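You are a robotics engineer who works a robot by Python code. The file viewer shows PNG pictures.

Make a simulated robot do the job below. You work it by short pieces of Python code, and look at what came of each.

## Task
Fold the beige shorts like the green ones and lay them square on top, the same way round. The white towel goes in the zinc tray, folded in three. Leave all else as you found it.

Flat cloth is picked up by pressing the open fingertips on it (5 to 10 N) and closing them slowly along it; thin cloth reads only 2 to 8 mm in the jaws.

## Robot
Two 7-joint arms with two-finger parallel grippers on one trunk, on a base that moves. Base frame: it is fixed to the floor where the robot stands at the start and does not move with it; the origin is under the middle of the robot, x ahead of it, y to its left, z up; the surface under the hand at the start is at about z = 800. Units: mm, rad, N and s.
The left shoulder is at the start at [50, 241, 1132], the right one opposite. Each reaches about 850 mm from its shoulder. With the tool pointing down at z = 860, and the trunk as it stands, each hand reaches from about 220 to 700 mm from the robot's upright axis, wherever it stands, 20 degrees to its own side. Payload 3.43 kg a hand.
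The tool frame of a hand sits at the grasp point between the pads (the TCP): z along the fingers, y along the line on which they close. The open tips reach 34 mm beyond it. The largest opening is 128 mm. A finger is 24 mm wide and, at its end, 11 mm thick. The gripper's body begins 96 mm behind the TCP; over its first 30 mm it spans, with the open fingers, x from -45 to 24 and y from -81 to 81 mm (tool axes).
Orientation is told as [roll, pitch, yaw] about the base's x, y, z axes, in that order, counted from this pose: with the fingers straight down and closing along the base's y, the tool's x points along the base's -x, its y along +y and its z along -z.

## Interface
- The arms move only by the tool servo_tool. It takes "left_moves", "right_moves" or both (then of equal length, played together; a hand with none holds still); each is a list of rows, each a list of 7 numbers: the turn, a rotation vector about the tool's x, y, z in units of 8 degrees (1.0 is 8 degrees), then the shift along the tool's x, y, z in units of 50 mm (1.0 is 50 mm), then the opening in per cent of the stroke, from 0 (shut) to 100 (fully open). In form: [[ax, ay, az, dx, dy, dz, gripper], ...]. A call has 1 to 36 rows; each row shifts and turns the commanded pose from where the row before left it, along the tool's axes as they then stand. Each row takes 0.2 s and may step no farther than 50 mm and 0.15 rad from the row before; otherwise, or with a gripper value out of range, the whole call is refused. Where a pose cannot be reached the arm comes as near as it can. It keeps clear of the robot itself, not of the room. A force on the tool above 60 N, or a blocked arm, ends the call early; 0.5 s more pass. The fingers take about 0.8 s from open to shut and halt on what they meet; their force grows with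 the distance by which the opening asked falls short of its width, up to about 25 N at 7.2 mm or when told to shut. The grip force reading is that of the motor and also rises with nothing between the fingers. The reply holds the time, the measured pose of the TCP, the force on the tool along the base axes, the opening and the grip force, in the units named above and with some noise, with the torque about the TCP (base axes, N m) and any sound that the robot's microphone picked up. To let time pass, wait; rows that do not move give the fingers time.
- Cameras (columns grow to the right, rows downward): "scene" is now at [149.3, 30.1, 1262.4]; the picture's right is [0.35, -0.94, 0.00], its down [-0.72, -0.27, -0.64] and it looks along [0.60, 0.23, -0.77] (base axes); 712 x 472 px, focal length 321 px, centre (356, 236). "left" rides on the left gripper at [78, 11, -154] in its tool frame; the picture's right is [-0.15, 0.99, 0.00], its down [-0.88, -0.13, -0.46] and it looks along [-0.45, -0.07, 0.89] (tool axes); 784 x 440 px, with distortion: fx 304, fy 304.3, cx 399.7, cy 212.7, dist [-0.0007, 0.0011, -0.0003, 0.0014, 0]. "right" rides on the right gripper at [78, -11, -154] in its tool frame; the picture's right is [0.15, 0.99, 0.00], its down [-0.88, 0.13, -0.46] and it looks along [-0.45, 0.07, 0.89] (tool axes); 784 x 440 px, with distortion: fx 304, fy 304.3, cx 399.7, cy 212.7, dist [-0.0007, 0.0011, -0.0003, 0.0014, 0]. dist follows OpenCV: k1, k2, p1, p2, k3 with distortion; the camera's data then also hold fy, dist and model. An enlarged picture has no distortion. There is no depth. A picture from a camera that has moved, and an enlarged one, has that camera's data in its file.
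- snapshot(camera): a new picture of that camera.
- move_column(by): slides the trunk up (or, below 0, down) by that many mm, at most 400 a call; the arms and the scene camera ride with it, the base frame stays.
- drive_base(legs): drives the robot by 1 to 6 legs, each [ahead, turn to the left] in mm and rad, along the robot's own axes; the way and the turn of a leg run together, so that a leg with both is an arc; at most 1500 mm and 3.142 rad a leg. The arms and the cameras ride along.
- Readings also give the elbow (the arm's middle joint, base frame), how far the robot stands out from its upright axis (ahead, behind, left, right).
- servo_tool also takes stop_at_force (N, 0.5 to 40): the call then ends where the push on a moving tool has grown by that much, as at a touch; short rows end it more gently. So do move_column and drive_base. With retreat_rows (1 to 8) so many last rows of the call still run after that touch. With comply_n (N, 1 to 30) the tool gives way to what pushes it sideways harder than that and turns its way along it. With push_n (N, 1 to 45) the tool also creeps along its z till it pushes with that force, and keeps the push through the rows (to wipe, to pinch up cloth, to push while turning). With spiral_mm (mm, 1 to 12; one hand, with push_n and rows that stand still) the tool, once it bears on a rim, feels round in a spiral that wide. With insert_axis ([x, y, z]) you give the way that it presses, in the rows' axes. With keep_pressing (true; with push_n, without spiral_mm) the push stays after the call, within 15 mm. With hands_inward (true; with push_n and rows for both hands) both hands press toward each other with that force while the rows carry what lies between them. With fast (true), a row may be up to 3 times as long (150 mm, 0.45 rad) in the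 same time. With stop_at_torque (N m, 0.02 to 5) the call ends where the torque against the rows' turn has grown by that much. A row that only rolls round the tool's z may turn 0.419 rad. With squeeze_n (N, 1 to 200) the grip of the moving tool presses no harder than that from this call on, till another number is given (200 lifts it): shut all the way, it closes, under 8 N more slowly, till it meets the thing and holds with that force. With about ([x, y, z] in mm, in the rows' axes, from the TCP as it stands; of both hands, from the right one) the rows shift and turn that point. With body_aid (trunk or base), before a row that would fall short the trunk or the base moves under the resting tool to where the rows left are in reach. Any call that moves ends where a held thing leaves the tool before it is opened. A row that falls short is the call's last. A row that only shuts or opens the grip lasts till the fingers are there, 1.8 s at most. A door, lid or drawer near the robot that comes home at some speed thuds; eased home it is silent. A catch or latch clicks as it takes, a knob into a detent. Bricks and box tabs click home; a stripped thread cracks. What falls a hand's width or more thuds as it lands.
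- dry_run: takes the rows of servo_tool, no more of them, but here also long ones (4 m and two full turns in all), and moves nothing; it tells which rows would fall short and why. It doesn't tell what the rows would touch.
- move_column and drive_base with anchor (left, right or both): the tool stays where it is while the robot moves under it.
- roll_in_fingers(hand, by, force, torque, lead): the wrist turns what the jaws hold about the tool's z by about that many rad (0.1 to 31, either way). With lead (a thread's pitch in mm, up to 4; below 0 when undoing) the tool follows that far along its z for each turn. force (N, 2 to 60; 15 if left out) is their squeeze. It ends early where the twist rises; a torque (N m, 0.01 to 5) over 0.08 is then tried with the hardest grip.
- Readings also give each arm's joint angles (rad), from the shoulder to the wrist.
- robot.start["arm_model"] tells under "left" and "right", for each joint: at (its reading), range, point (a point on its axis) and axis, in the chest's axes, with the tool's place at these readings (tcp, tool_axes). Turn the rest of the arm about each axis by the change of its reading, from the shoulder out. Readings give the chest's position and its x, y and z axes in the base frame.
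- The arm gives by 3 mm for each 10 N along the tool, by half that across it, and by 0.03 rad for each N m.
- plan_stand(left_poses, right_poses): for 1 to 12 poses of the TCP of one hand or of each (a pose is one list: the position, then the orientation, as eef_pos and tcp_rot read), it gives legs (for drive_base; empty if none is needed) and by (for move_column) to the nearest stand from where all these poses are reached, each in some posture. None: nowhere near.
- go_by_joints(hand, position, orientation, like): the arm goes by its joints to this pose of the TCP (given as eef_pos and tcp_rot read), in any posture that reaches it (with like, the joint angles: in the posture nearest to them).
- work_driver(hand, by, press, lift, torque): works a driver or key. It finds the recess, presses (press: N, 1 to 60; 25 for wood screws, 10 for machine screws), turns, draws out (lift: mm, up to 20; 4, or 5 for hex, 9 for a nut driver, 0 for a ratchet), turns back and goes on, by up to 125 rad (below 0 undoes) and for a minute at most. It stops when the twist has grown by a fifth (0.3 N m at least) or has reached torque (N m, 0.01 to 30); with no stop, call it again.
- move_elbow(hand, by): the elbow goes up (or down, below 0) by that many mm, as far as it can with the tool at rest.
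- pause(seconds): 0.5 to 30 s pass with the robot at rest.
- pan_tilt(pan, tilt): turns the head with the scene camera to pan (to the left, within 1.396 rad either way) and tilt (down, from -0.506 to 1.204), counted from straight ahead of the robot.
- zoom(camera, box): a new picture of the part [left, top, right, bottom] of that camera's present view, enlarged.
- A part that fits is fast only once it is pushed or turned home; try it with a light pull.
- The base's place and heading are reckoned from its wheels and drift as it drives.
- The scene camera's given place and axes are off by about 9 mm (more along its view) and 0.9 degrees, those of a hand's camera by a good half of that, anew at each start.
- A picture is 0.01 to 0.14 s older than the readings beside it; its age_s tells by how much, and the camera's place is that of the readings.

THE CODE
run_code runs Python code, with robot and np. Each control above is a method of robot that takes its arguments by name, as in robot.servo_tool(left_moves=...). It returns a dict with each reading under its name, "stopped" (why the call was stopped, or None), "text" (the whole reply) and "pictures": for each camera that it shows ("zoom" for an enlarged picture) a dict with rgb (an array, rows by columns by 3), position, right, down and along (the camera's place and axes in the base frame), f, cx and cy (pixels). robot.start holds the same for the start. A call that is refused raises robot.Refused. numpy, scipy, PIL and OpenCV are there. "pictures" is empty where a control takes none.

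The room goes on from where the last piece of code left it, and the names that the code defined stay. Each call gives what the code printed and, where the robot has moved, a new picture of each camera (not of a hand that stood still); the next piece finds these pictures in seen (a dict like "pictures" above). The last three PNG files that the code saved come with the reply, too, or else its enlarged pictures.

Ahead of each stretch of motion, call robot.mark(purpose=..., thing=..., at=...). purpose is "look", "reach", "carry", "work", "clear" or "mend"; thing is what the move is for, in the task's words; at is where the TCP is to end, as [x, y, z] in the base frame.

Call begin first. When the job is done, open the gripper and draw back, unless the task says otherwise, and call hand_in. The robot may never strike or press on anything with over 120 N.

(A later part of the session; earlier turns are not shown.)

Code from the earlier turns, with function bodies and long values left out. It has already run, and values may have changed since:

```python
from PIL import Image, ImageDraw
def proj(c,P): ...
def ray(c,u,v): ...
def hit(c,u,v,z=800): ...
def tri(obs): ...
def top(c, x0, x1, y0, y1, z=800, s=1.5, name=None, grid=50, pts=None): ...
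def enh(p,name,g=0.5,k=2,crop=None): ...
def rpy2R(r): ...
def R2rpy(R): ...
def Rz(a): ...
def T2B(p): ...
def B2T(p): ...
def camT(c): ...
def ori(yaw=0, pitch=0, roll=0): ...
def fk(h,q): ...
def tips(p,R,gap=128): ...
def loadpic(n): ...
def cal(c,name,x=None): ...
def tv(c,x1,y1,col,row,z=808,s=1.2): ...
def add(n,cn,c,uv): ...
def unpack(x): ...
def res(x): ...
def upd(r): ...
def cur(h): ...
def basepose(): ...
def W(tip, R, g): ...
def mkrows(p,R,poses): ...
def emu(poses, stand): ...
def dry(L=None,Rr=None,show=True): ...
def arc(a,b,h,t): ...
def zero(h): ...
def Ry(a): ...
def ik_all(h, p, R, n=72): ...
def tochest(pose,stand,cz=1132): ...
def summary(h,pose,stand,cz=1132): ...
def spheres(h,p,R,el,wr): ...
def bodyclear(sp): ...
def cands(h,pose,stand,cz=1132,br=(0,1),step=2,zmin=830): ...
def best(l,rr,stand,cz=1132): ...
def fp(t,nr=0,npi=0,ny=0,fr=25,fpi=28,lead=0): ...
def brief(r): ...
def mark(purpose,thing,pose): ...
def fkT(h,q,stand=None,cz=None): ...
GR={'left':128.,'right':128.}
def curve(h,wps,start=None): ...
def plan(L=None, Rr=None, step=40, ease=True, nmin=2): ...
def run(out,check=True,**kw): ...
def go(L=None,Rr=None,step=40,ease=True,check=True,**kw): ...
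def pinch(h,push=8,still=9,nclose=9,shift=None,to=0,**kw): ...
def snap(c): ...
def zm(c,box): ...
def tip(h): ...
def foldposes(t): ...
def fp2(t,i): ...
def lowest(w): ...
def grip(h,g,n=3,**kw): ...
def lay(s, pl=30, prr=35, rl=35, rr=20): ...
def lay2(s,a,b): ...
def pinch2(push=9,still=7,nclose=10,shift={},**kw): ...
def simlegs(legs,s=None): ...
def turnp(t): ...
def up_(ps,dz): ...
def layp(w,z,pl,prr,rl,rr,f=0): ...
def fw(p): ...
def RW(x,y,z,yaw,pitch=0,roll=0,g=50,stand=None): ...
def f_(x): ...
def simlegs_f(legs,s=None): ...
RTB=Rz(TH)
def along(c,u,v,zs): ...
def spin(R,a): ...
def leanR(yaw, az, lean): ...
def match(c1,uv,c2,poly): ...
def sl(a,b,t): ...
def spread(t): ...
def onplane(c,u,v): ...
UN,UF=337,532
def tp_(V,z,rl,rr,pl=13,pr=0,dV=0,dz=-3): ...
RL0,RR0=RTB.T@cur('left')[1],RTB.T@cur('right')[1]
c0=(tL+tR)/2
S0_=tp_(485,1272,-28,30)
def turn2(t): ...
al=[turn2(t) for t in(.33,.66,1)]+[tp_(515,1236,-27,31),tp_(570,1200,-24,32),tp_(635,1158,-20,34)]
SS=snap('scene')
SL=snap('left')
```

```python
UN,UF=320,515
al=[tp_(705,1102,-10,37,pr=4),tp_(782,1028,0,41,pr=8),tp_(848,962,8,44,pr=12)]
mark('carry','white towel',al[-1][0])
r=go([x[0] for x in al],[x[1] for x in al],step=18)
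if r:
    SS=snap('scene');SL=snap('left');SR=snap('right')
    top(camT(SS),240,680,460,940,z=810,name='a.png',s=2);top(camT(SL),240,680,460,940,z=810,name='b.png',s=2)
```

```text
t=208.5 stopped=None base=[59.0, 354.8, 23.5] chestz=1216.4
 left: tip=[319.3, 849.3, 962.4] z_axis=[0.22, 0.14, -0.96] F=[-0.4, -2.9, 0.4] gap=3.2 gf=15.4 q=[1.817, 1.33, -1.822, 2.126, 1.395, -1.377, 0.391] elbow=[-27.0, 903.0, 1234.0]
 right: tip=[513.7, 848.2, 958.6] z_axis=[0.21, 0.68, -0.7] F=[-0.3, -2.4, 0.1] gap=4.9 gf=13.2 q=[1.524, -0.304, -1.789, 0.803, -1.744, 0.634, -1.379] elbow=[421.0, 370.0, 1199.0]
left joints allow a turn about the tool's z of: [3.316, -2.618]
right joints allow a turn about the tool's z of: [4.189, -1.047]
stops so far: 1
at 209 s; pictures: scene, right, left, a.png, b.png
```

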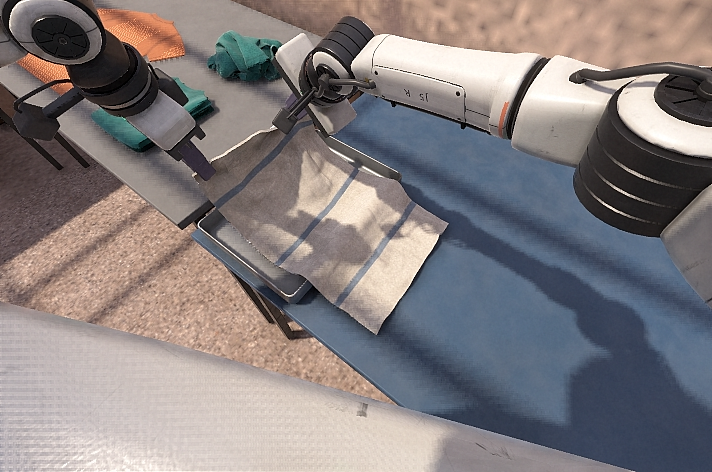

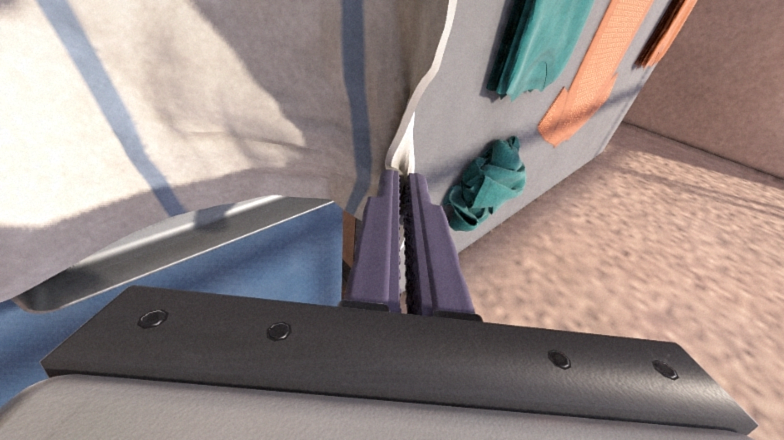

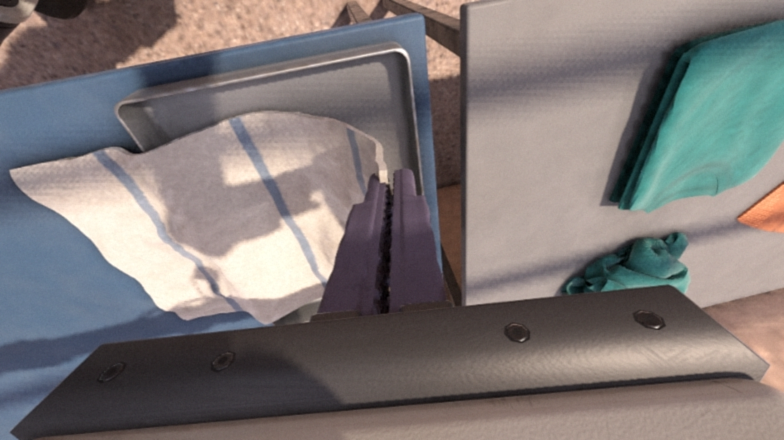

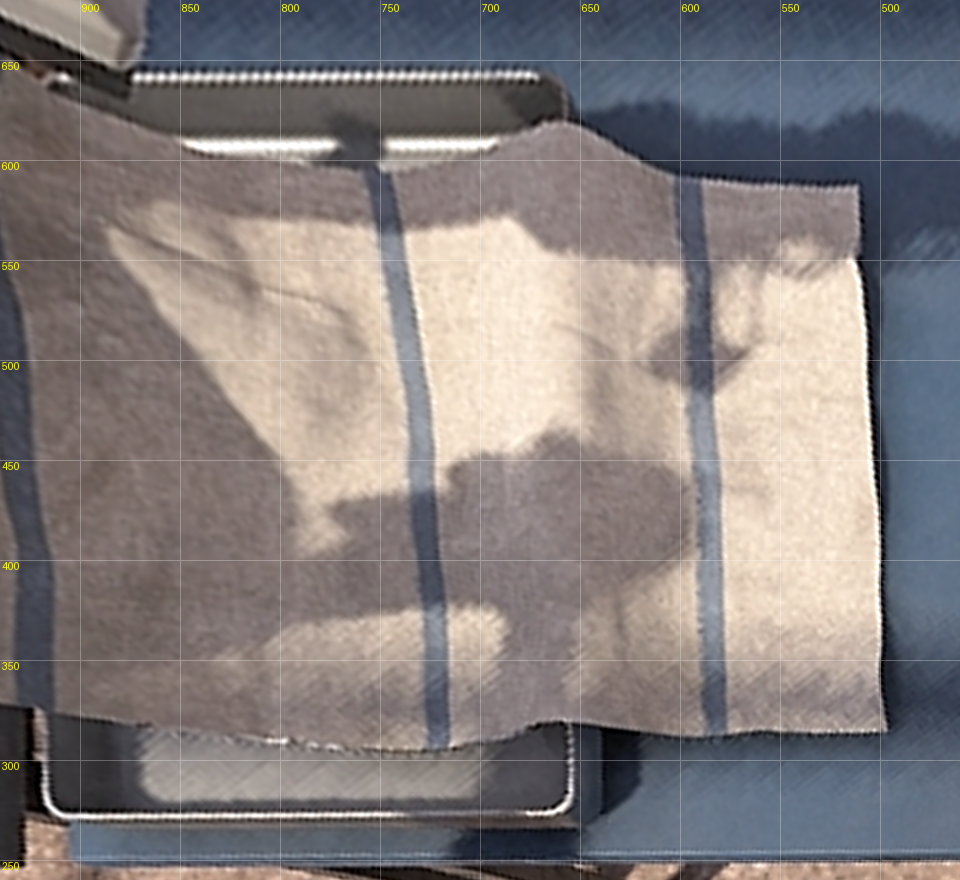

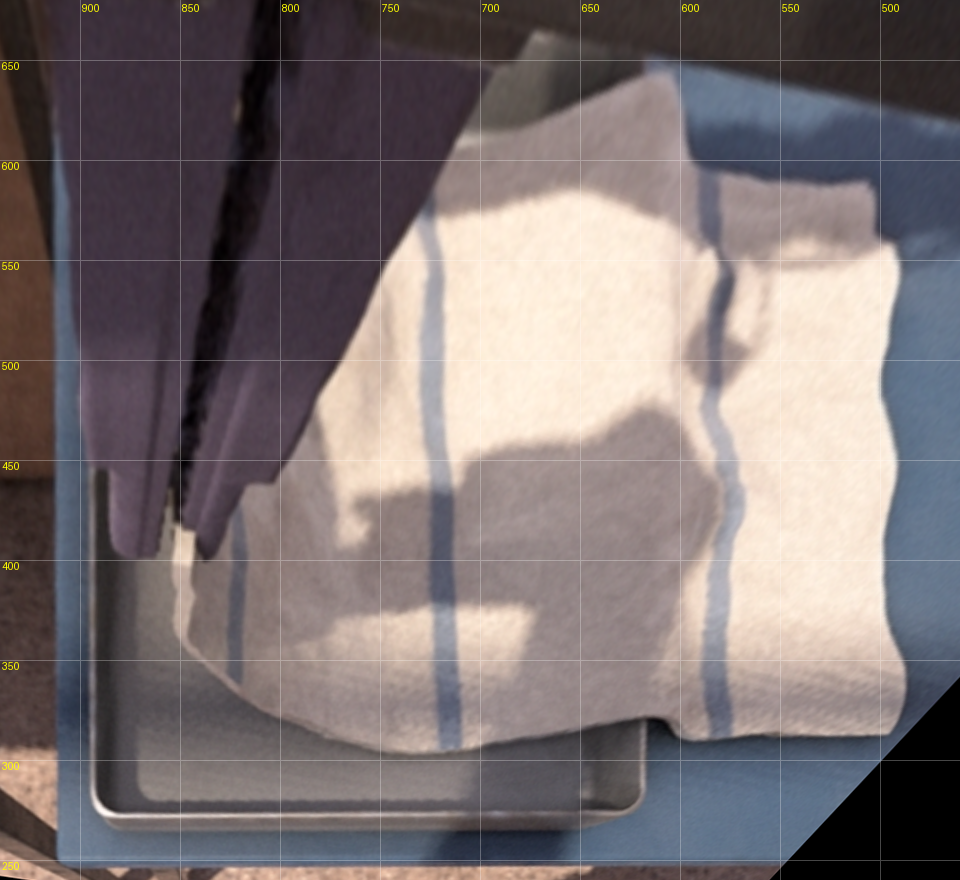

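```python
l_,r_=W([320,892,985],ori(0,13,8),0),W([514,872,968],ori(0,13,46),0)
mark('carry','white towel',l_)
r=go([l_],[r_],step=12)
if r:
    SS=snap('scene');SL=snap('left')
    top(camT(SS),240,680,460,940,z=810,name='a.png',s=2)
    ZS=zm('scene',[200,130,460,345])
    for nm,c in(('s',SS),('l',SL)): Image.fromarray(c['rgb']).resize((c['rgb'].shape[1]*2,c['rgb'].shape[0]*2),Image.LANCZOS).save(nm+'.png')
```

```text
NOT RUN: right hand would fall short: row 2, 3, 4, 5, 6 (row 2: the arm would meet the robot's body; short by 4.0 mm and 0.0 rad; no clear posture reaches the last pose from here; it does with the base 100.0 mm ahead and 0.0 to the left; it does with the tool turned by [0.244, -0.087, 0.035] rad about the base axes; with body_aid the robot looks for a place from which the rows are in reach)
at 209 s; pictures: scene
```

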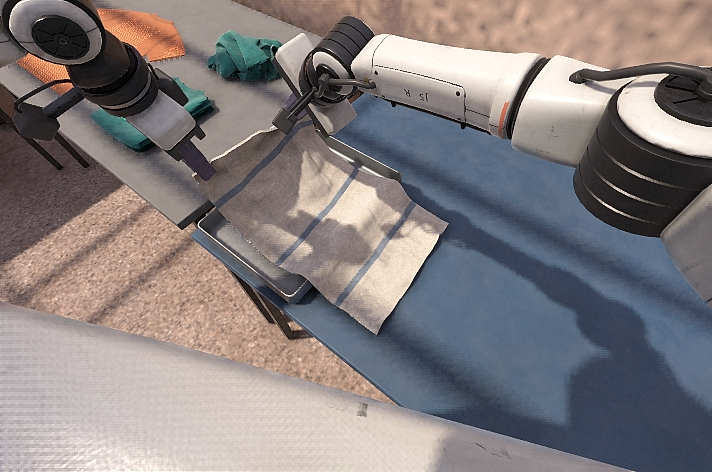

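```python
for pr,rr in((8,54),(5,58),(5,62)):
    r_=W([514,868,975],ori(0,pr,rr),0);d=dry([l_],[r_])
    if 'every row' in d['text']: break
r=go([l_],[r_],step=12)
if r:
    SS=snap('scene');SL=snap('left')
    top(camT(SS),240,680,460,940,z=810,name='a.png',s=2);top(camT(SL),240,680,460,940,z=810,name='b.png',s=2)
```

```text
every row is in reach
t=210.3 stopped=None base=[59.0, 354.8, 23.5] chestz=1216.4
 left: tip=[319.9, 891.8, 984.7] z_axis=[0.22, 0.13, -0.97] F=[0.5, 0.1, -0.8] gap=3.2 gf=15.4 q=[1.841, 1.365, -1.777, 1.998, 1.464, -1.41, 0.209] elbow=[-38.0, 902.0, 1235.0]
 right: tip=[515.2, 867.9, 975.0] z_axis=[0.14, 0.8, -0.58] F=[-2.6, -1.5, 2.0] gap=4.9 gf=13.1 q=[1.459, -0.26, -1.719, 0.796, -1.698, 0.469, -1.51] elbow=[428.0, 359.0, 1181.0]
left joints allow a turn about the tool's z of: [3.142, -2.793]
right joints allow a turn about the tool's z of: [4.538, -1.396]
stops so far: 1
at 211 s; pictures: scene, right, left, a.png, b.png
```

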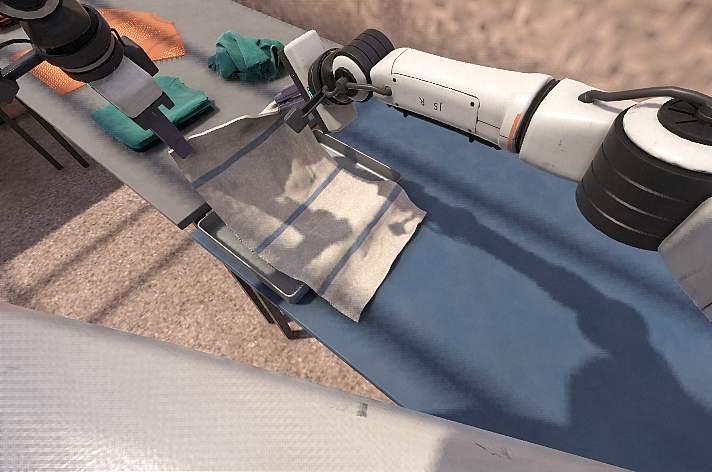

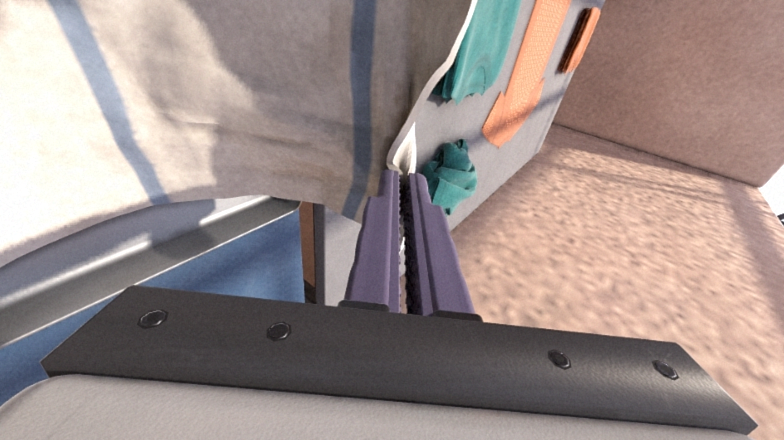

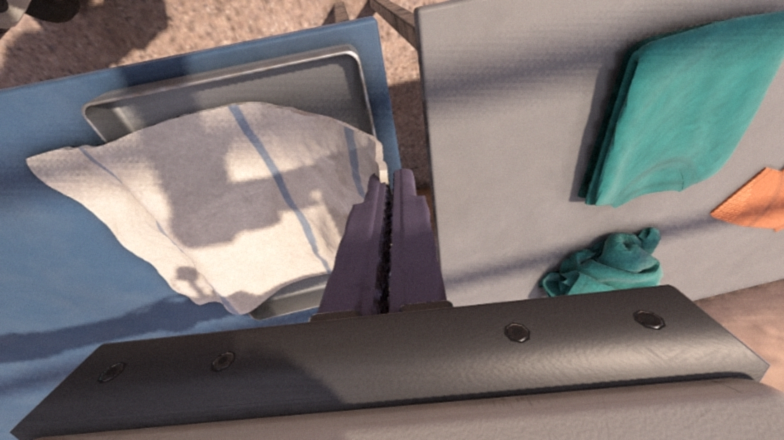

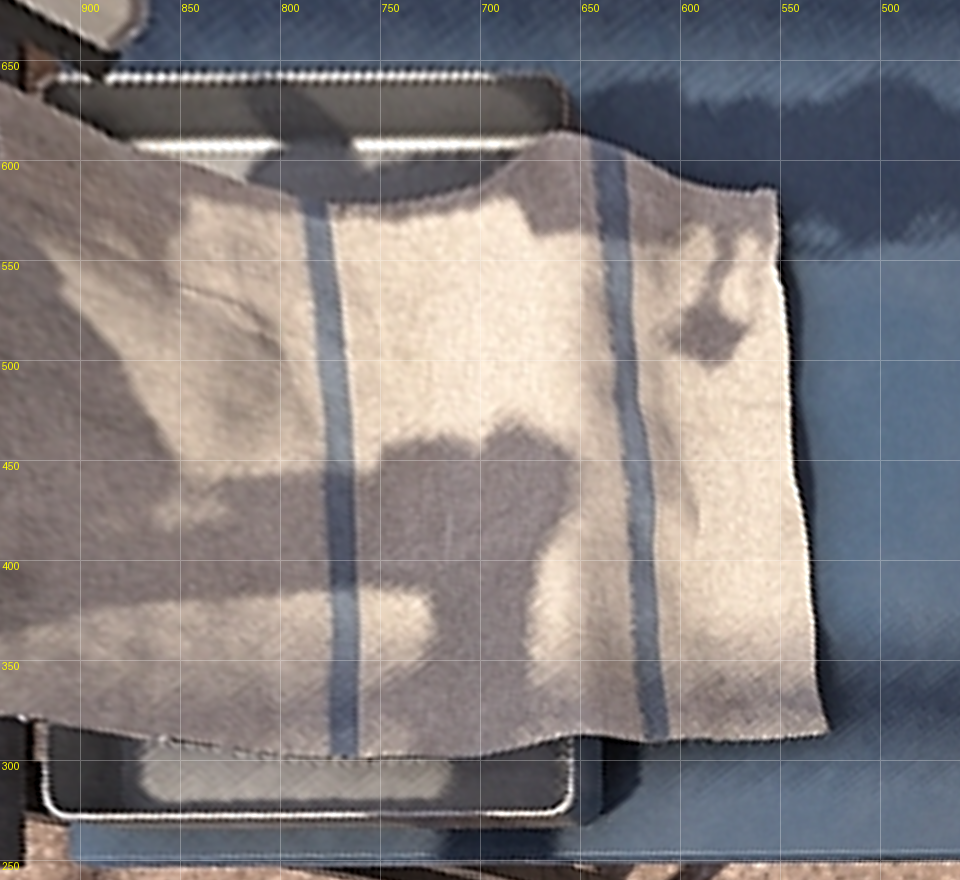

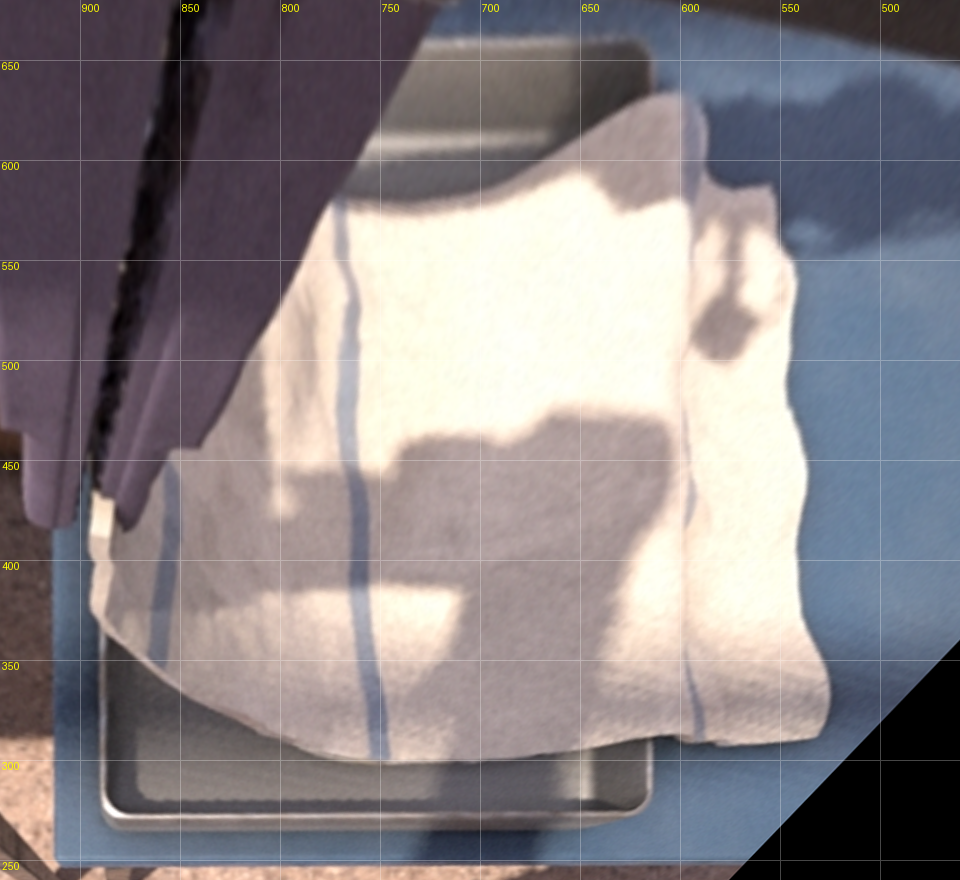

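```python
def tq(Vn,Vf,z,rl,rr,pl=13,pr=0): return W([318,Vn,z],ori(0,pl,rl),0),W([513,Vf,z-3],ori(0,pr,rr),0)
al=[tq(850,845,942,14,50,pr=6),tq(800,808,896,24,47,pr=2),tq(755,770,862,34,45,pr=-2),tq(720,738,842,42,45,pr=-6)]
mark('work','white towel',al[-1][0])
r=go([x[0] for x in al],[x[1] for x in al],step=18)
if r:
    SS=snap('scene');SL=snap('left')
    top(camT(SS),240,680,460,940,z=820,name='a.png',s=2)
    ZS=zm('scene',[190,130,440,335])
```

```text
t=214.6 stopped=None base=[59.0, 354.8, 23.5] chestz=1217.5
 left: tip=[319.2, 719.4, 842.2] z_axis=[0.22, 0.65, -0.72] F=[-0.4, -0.9, -1.0] gap=3.2 gf=15.6 q=[1.347, 0.473, -2.059, 2.197, 0.716, -1.93, 1.367] elbow=[210.0, 819.0, 1146.0]
 right: tip=[512.5, 738.0, 839.8] z_axis=[-0.11, 0.7, -0.71] F=[0.5, -2.4, 1.2] gap=4.9 gf=13.0 q=[1.215, 0.065, -1.613, 0.991, -1.41, 0.613, -2.073] elbow=[467.0, 268.0, 1108.0]
left joints allow a turn about the tool's z of: [4.712, -1.745]
right joints allow a turn about the tool's z of: [6.109, -0.873]
stops so far: 1
at 215 s; pictures: scene, right, left, a.png
```

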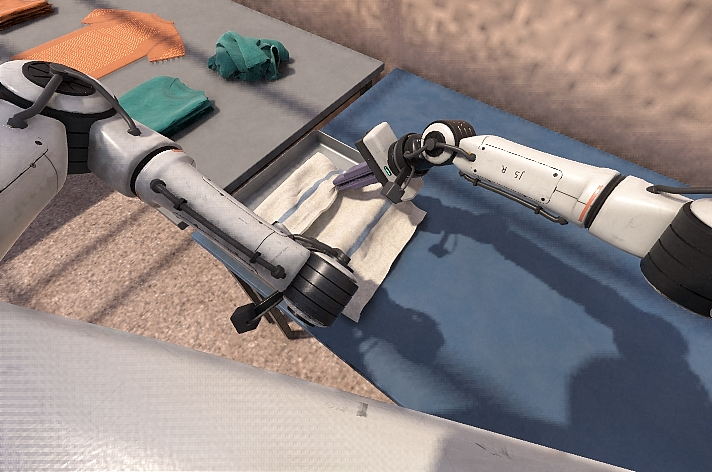

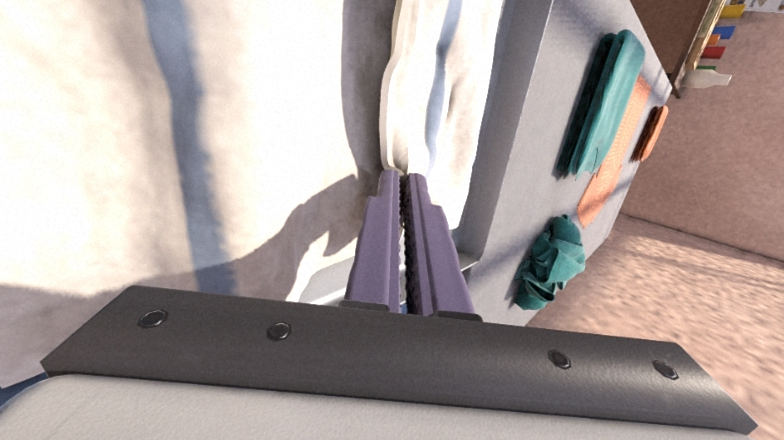

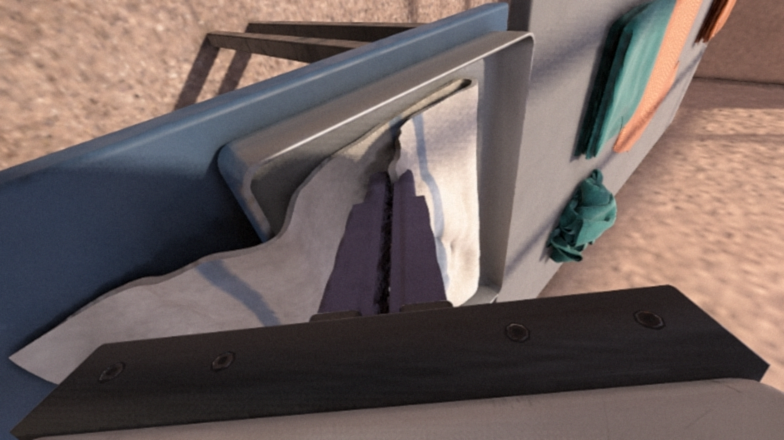

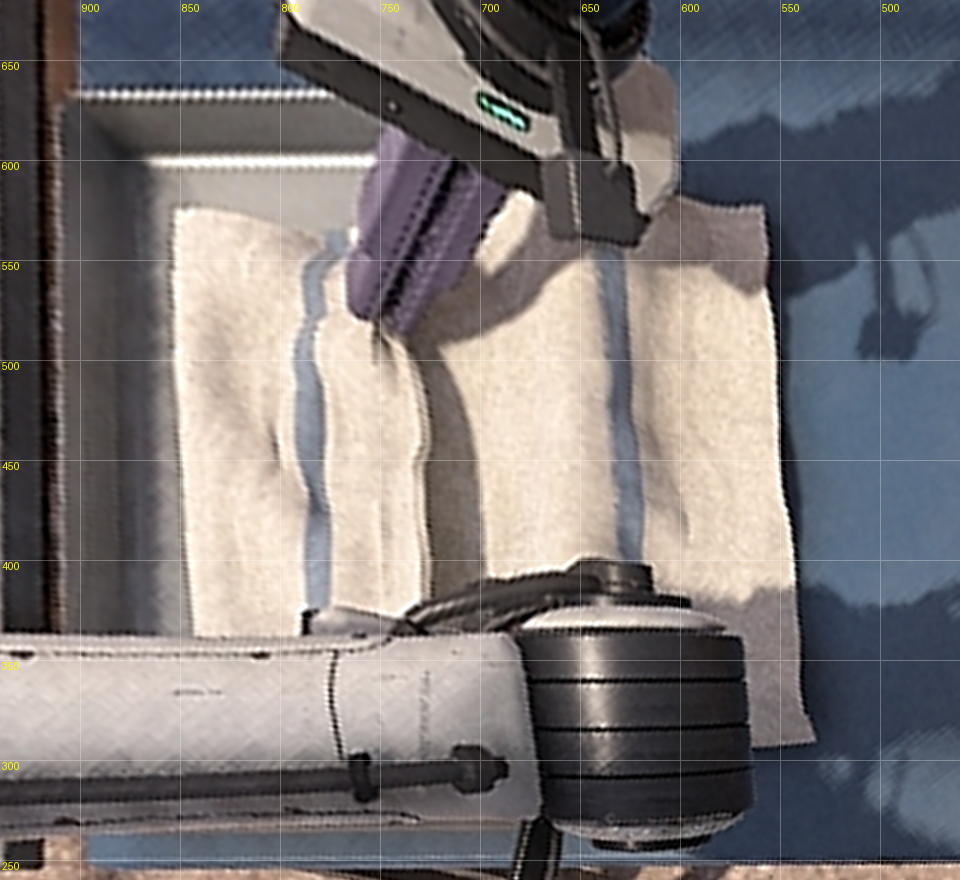

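```python
wl=[W([314,680,872],ori(0,13,42),24),W([325,600,905],ori(0,5,18),30),W([335,548,862],ori(-4,0,0),32)]
wr=[W([515,700,872],ori(0,-6,45),24),W([530,620,905],ori(-2,0,22),30),W([548,567,862],ori(-4,6,0),32)]
d=dry(wl,wr)
if 'every row' in d['text']:
    mark('clear','white towel',wl[0])
    r=upd(robot.servo_tool(left_moves=[[0,0,0,0,0,0,18]]*3,right_moves=[[0,0,0,0,0,0,18]]*3));GR['left']=GR['right']=23
    mark('reach','white towel',wl[-1])
    r=go(wl,wr,step=22)
    SS=snap('scene');SL=snap('left');SR=snap('right')
    top(camT(SS),240,680,460,940,z=815,name='a.png',s=2)
```

```text
every row is in reach
t=220.2 stopped=None base=[59.0, 354.8, 23.5] chestz=1217.3
 left: tip=[334.6, 549.0, 862.5] z_axis=[0.0, 0.0, -1.0] F=[0.3, 0.1, 0.5] gap=32.2 gf=0.0 q=[1.52, 0.463, -1.815, 2.093, 1.393, -1.365, 1.173] elbow=[222.0, 819.0, 1198.0]
 right: tip=[548.1, 566.3, 861.5] z_axis=[0.1, -0.01, -0.99] F=[2.6, -0.1, 0.3] gap=32.9 gf=0.0 q=[1.597, 0.033, -1.923, 1.157, -1.506, 1.264, -1.534] elbow=[482.0, 284.0, 1218.0]
left joints allow a turn about the tool's z of: [4.189, -2.094]
right joints allow a turn about the tool's z of: [4.538, -1.396]
stops so far: 1
at 220 s; pictures: scene, right, left, a.png
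```

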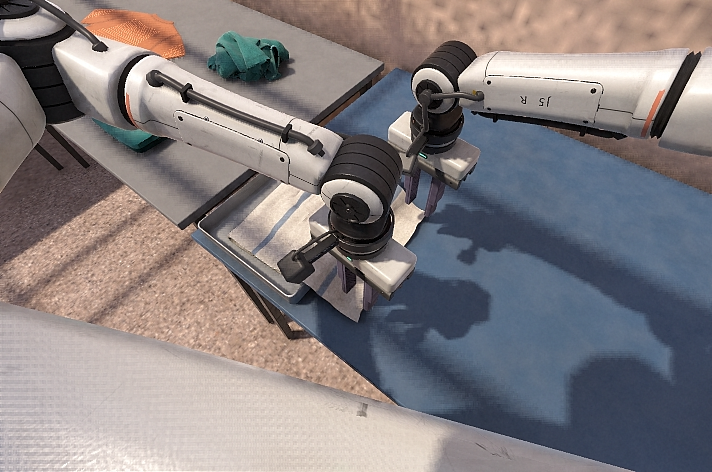

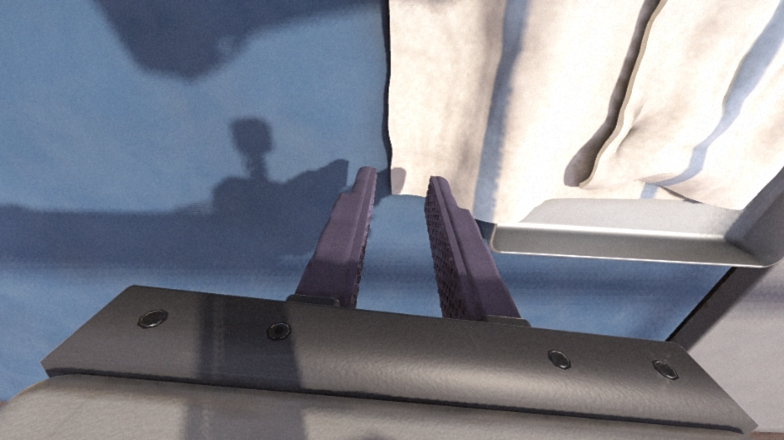

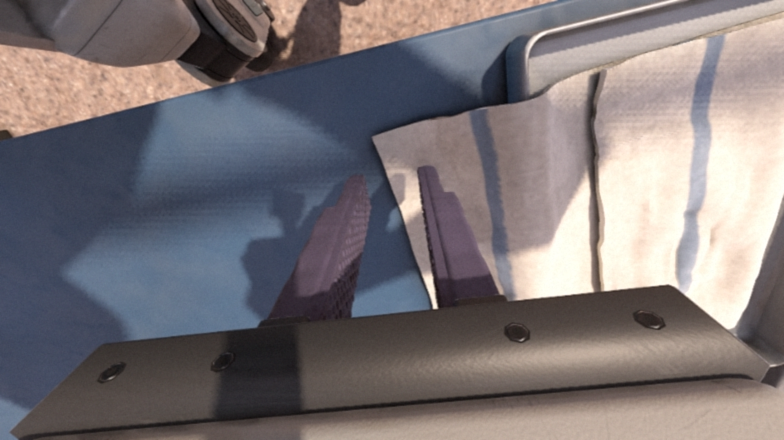

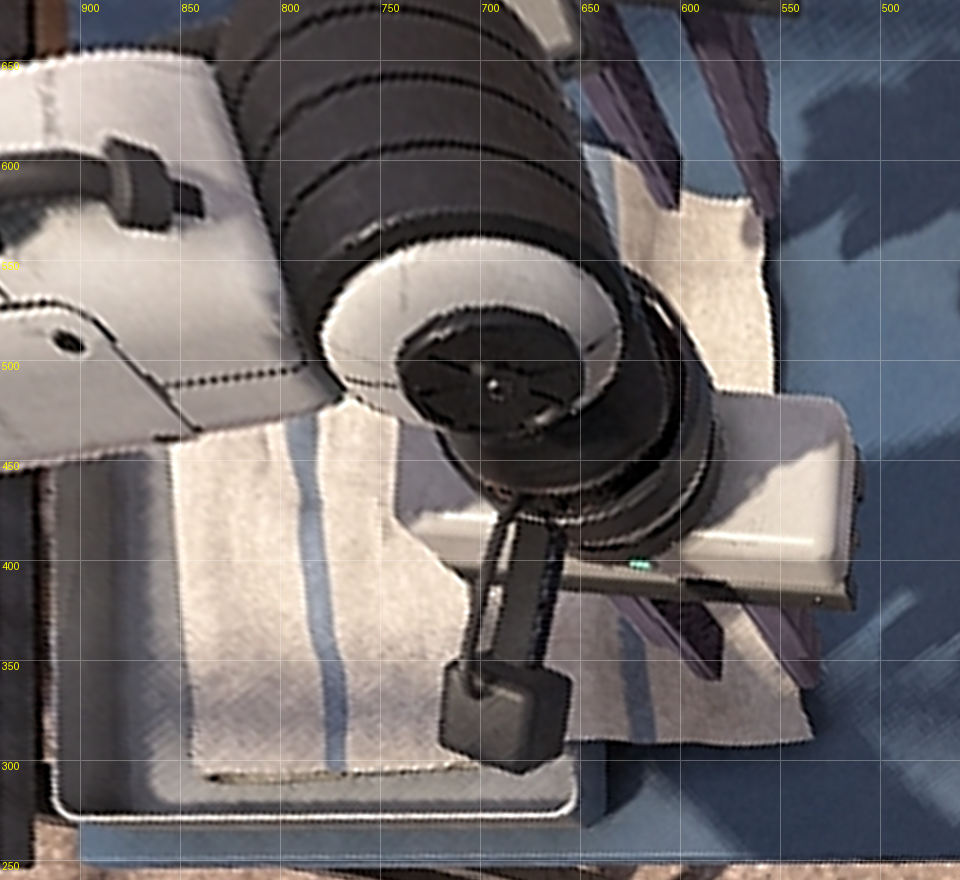

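```python
top(camT(SL),270,480,500,880,z=808,name='a.png',s=2.5);top(camT(SR),420,640,500,880,z=808,name='b.png',s=2.5)
for n,a,b in[('near corner',(359,321),(372,137))]:
    p,e=tri([(SS,*a),(SL,*b)]);print(n,B2T(p).round(),np.round(e,1))
p,e=tri([(SS,426,214),(SR,391,194)]);print('far corner',B2T(p).round(),np.round(e,1))
print('inner hem',[B2T(hit(SL,*uv,825)).round().tolist() for uv in[(603,72),(598,170),(600,280)]],[B2T(hit(SR,*uv,825)).round().tolist() for uv in[(660,3),(625,110),(585,185)]])
```

```text
near corner [315. 535. 801.] [2.3 2.3]
far corner [585. 560. 803.] [0.7 0.7]
inner hem [[298.0, 697.0, 825.0], [368.0, 699.0, 825.0], [478.0, 710.0, 825.0]] [[437.0, 704.0, 825.0], [496.0, 713.0, 825.0], [553.0, 710.0, 825.0]]
at 220 s; pictures: a.png, b.png
```

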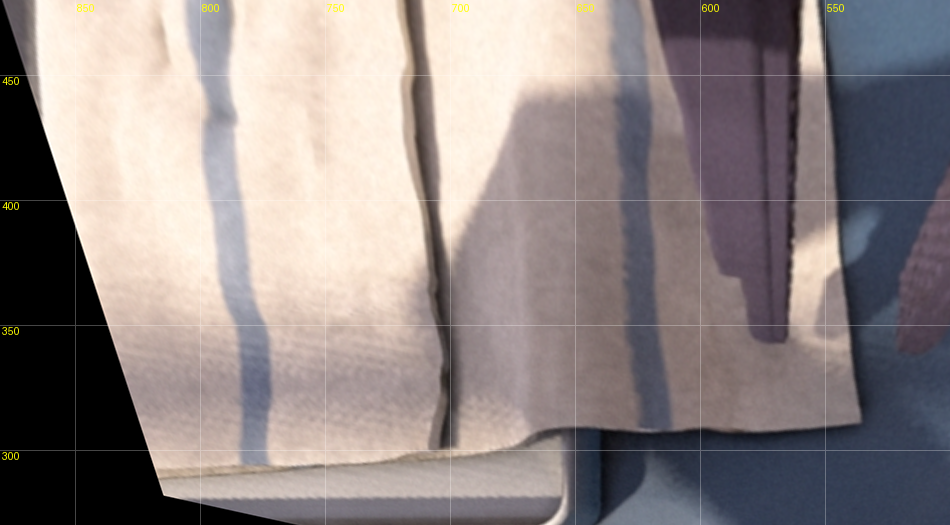

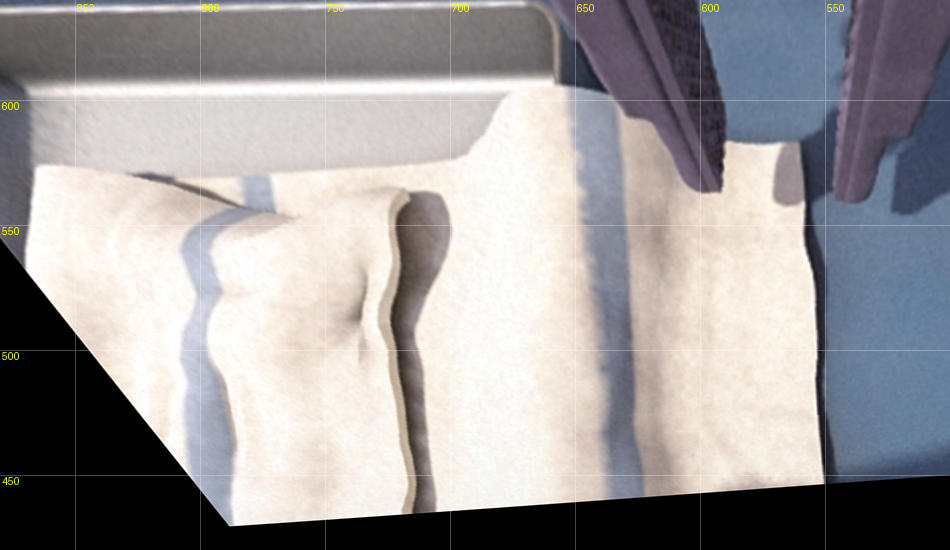

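```python
oN=ori(-4,0,3);oF=ori(-4,4,3)
mark('reach','white towel',W([338,550,806],oN,0))
r=go([W([338,550,818],oN,32)],[W([557,569,818],oF,32)],step=20)
r=pinch2(push=7,still=6,nclose=5,shift={'left':[0,0,-9],'right':[0,0,-9]},squeeze_n=14)
ZL=zm('left',[310,90,490,230]);ZR=zm('right',[310,90,490,230])
```

```text
t=221.8 stopped=None base=[59.0, 354.8, 23.5] chestz=1216.7
 left: tip=[338.0, 549.4, 817.7] z_axis=[0.01, 0.05, -1.0] F=[-2.1, 1.6, 0.8] gap=32.2 gf=0.0 q=[1.461, 0.394, -1.906, 2.021, 1.288, -1.326, 1.206] elbow=[234.0, 804.0, 1178.0]
 right: tip=[557.5, 570.3, 818.5] z_axis=[0.08, 0.05, -1.0] F=[1.5, -1.3, -1.1] gap=32.9 gf=0.0 q=[1.506, 0.047, -1.934, 1.096, -1.536, 1.159, -1.59] elbow=[483.0, 280.0, 1190.0]
left joints allow a turn about the tool's z of: [4.189, -2.094]
right joints allow a turn about the tool's z of: [4.538, -1.396]
stops so far: 1
t=226.9 stopped=None base=[59.0, 354.8, 23.5] chestz=1216.7
 left: tip=[338.2, 548.7, 802.9] z_axis=[0.01, 0.05, -1.0] F=[-0.8, 1.4, 8.0] gap=3.4 gf=16.0 q=[1.429, 0.389, -1.922, 2.0, 1.25, -1.307, 1.206] elbow=[233.0, 802.0, 1168.0]
 right: tip=[558.7, 571.1, 804.1] z_axis=[0.08, 0.06, -1.0] F=[3.0, -2.2, 6.8] gap=4.8 gf=15.4 q=[1.475, 0.037, -1.941, 1.065, -1.55, 1.134, -1.604] elbow=[480.0, 281.0, 1180.0]
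left joints allow a turn about the tool's z of: [4.189, -2.269]
right joints allow a turn about the tool's z of: [4.538, -1.396]
stops so far: 1
at 227 s; pictures: scene, right, left, 313_zoom.png, 314_zoom.png
```

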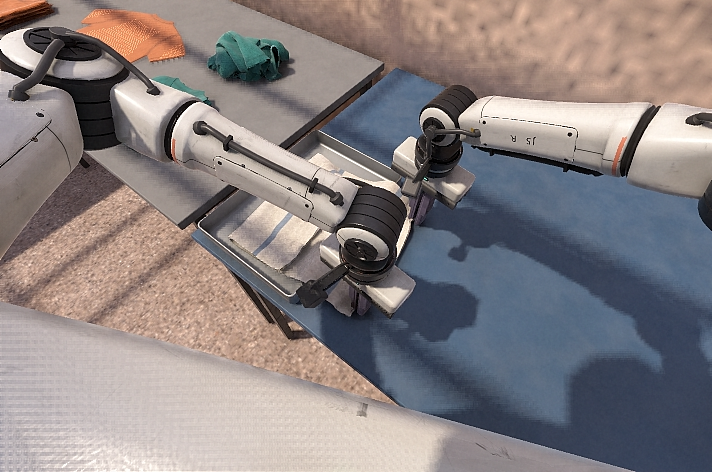

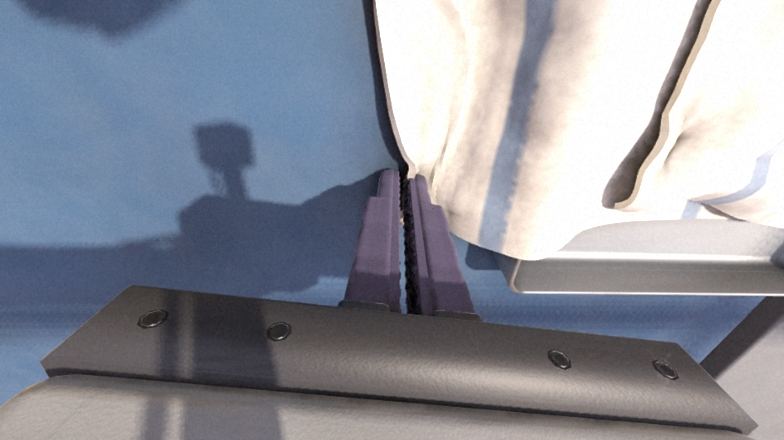

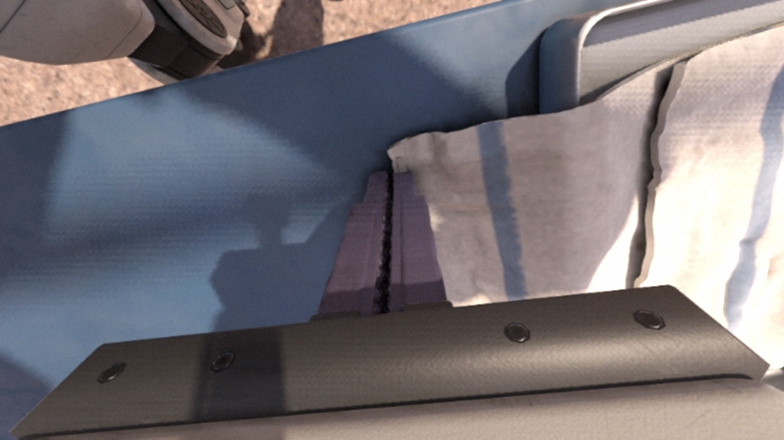

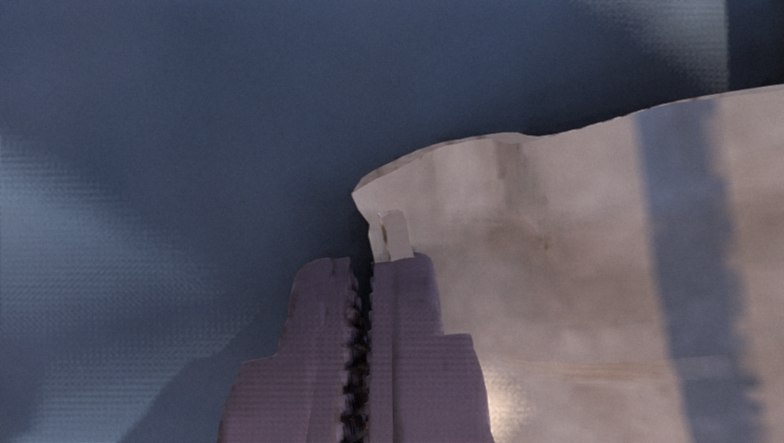

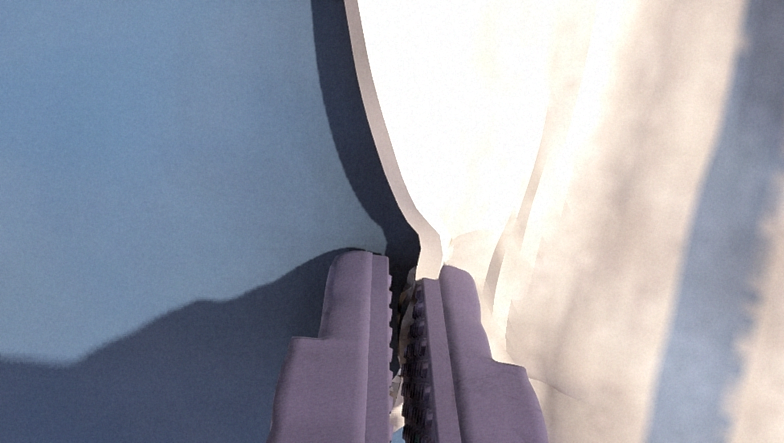

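```python
A=basepose()
def t3(t,V,z,rl,rr,pr): return W([338-14*t,V,z],ori(-4*(1-t),0,rl),0),W([558.5-14*t,V+22-7*t,z+1],ori(-4*(1-t),pr,rr),0)
H1=[t3(.1,556,845,2,5,5),t3(.25,590,895,0,8,7),t3(.45,655,932,-6,14,9)]
for hd,rr,pr in((45,20,15),(48,16,15),(50,12,16),(42,24,14)):
    H2=[t3(.45,655,932,-6,14,9),t3(.65,725,932,-16,14,12),t3(.85,782,890,-28,rr-2,pr),t3(1,808,843,-38,rr,pr),t3(1,835,848,-38,rr+7,pr)]
    print(hd,rr,[best(*x,(A[0],A[1],hd),1217)[0] for x in H2],end=' ')
    dry([x[0] for x in H1]+emu([x[0] for x in H2],(A[0],A[1],hd)),[x[1] for x in H1]+emu([x[1] for x in H2],(A[0],A[1],hd)));
print(lowest(H2[3][0]))
```

```text
45 20 [22, 10, 21, 47, -999] left hand would fall short: row 8 (row 8: the arm is stretched; short by 9.0 mm and 0.0 rad; the last pose is in reach with the trunk moved by -50.0 mm; with body_aid the robot looks for a place from which the rows are in reach)
48 16 [22, 10, 14, -999, -999] left hand would fall short: row 8 (row 8: the arm is stretched; short by 28.0 mm and 0.0 rad; the last pose is in reach with the trunk moved by -100.0 mm; with body_aid the robot looks for a place from which the rows are in reach)
50 12 [22, 10, 6, -999, -999] left hand would fall short: row 7, 8 (row 7: the arm is stretched; short by 9.0 mm and 0.017 rad; no clear posture reaches the last pose from here; it does with the base 100.0 mm ahead and 0.0 to the left; it does with the tool turned by [0.419, -0.332, 0.0] rad about the base axes; with body_aid the robot looks for a place from which the rows are in reach)
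42 24 [22, 10, 31, 58, 73] every row is in reach
896
at 227 s; pictures: scene
```

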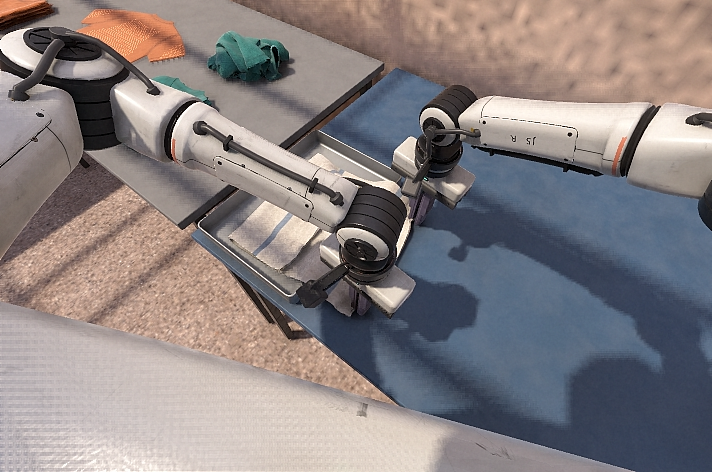

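```python
H1=[t3(.1,556,845,2,5,5),t3(.25,590,895,0,8,7),t3(.45,650,930,-6,13,9),t3(.58,695,936,-12,17,12)]
mark('work','white towel',H1[-1][0])
r=go([x[0] for x in H1],[x[1] for x in H1],step=20)
if r and not r['stopped']:
    r=brief(robot.drive_base(legs=[[0,float(np.radians(21.5))]],anchor='both'))
    SS=snap('scene');SL=snap('left');SR=snap('right')
    top(camT(SL),240,640,560,940,z=820,name='a.png',s=2);top(camT(SS),240,680,560,940,z=820,name='b.png',s=2)
```

```text
t=230.2 stopped=None base=[59.0, 354.8, 23.5] chestz=1220.0
 left: tip=[330.1, 696.1, 933.6] z_axis=[-0.01, -0.2, -0.98] F=[-1.2, 0.8, -0.2] gap=2.9 gf=15.1 q=[1.592, 1.021, -1.669, 2.011, 1.724, -1.388, 0.532] elbow=[71.0, 899.0, 1222.0]
 right: tip=[549.3, 712.9, 932.0] z_axis=[0.21, 0.27, -0.94] F=[0.9, -2.3, -0.4] gap=3.2 gf=14.2 q=[1.62, -0.201, -1.812, 0.878, -1.573, 1.115, -1.555] elbow=[442.0, 346.0, 1230.0]
left joints allow a turn about the tool's z of: [3.491, -2.443]
right joints allow a turn about the tool's z of: [4.538, -1.396]
stops so far: 1
t=234.2 stopped=None base=[60.2, 355.1, 45.8] chestz=1217.4
 left: tip=[324.0, 700.8, 933.8] z_axis=[-0.01, -0.21, -0.98] F=[-0.3, -0.2, 2.3] gap=2.9 gf=15.3 q=[1.595, 0.436, -1.665, 1.602, 1.789, -1.422, 0.326] elbow=[39.0, 844.0, 1223.0]
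 right: tip=[544.1, 721.4, 932.0] z_axis=[0.2, 0.28, -0.94] F=[0.4, 0.9, 0.2] gap=3.2 gf=14.5 q=[1.742, 0.398, -1.925, 1.468, -1.682, 1.091, -1.168] elbow=[542.0, 359.0, 1260.0]
stops so far: 1
at 235 s; pictures: scene, right, left, a.png, b.png
```

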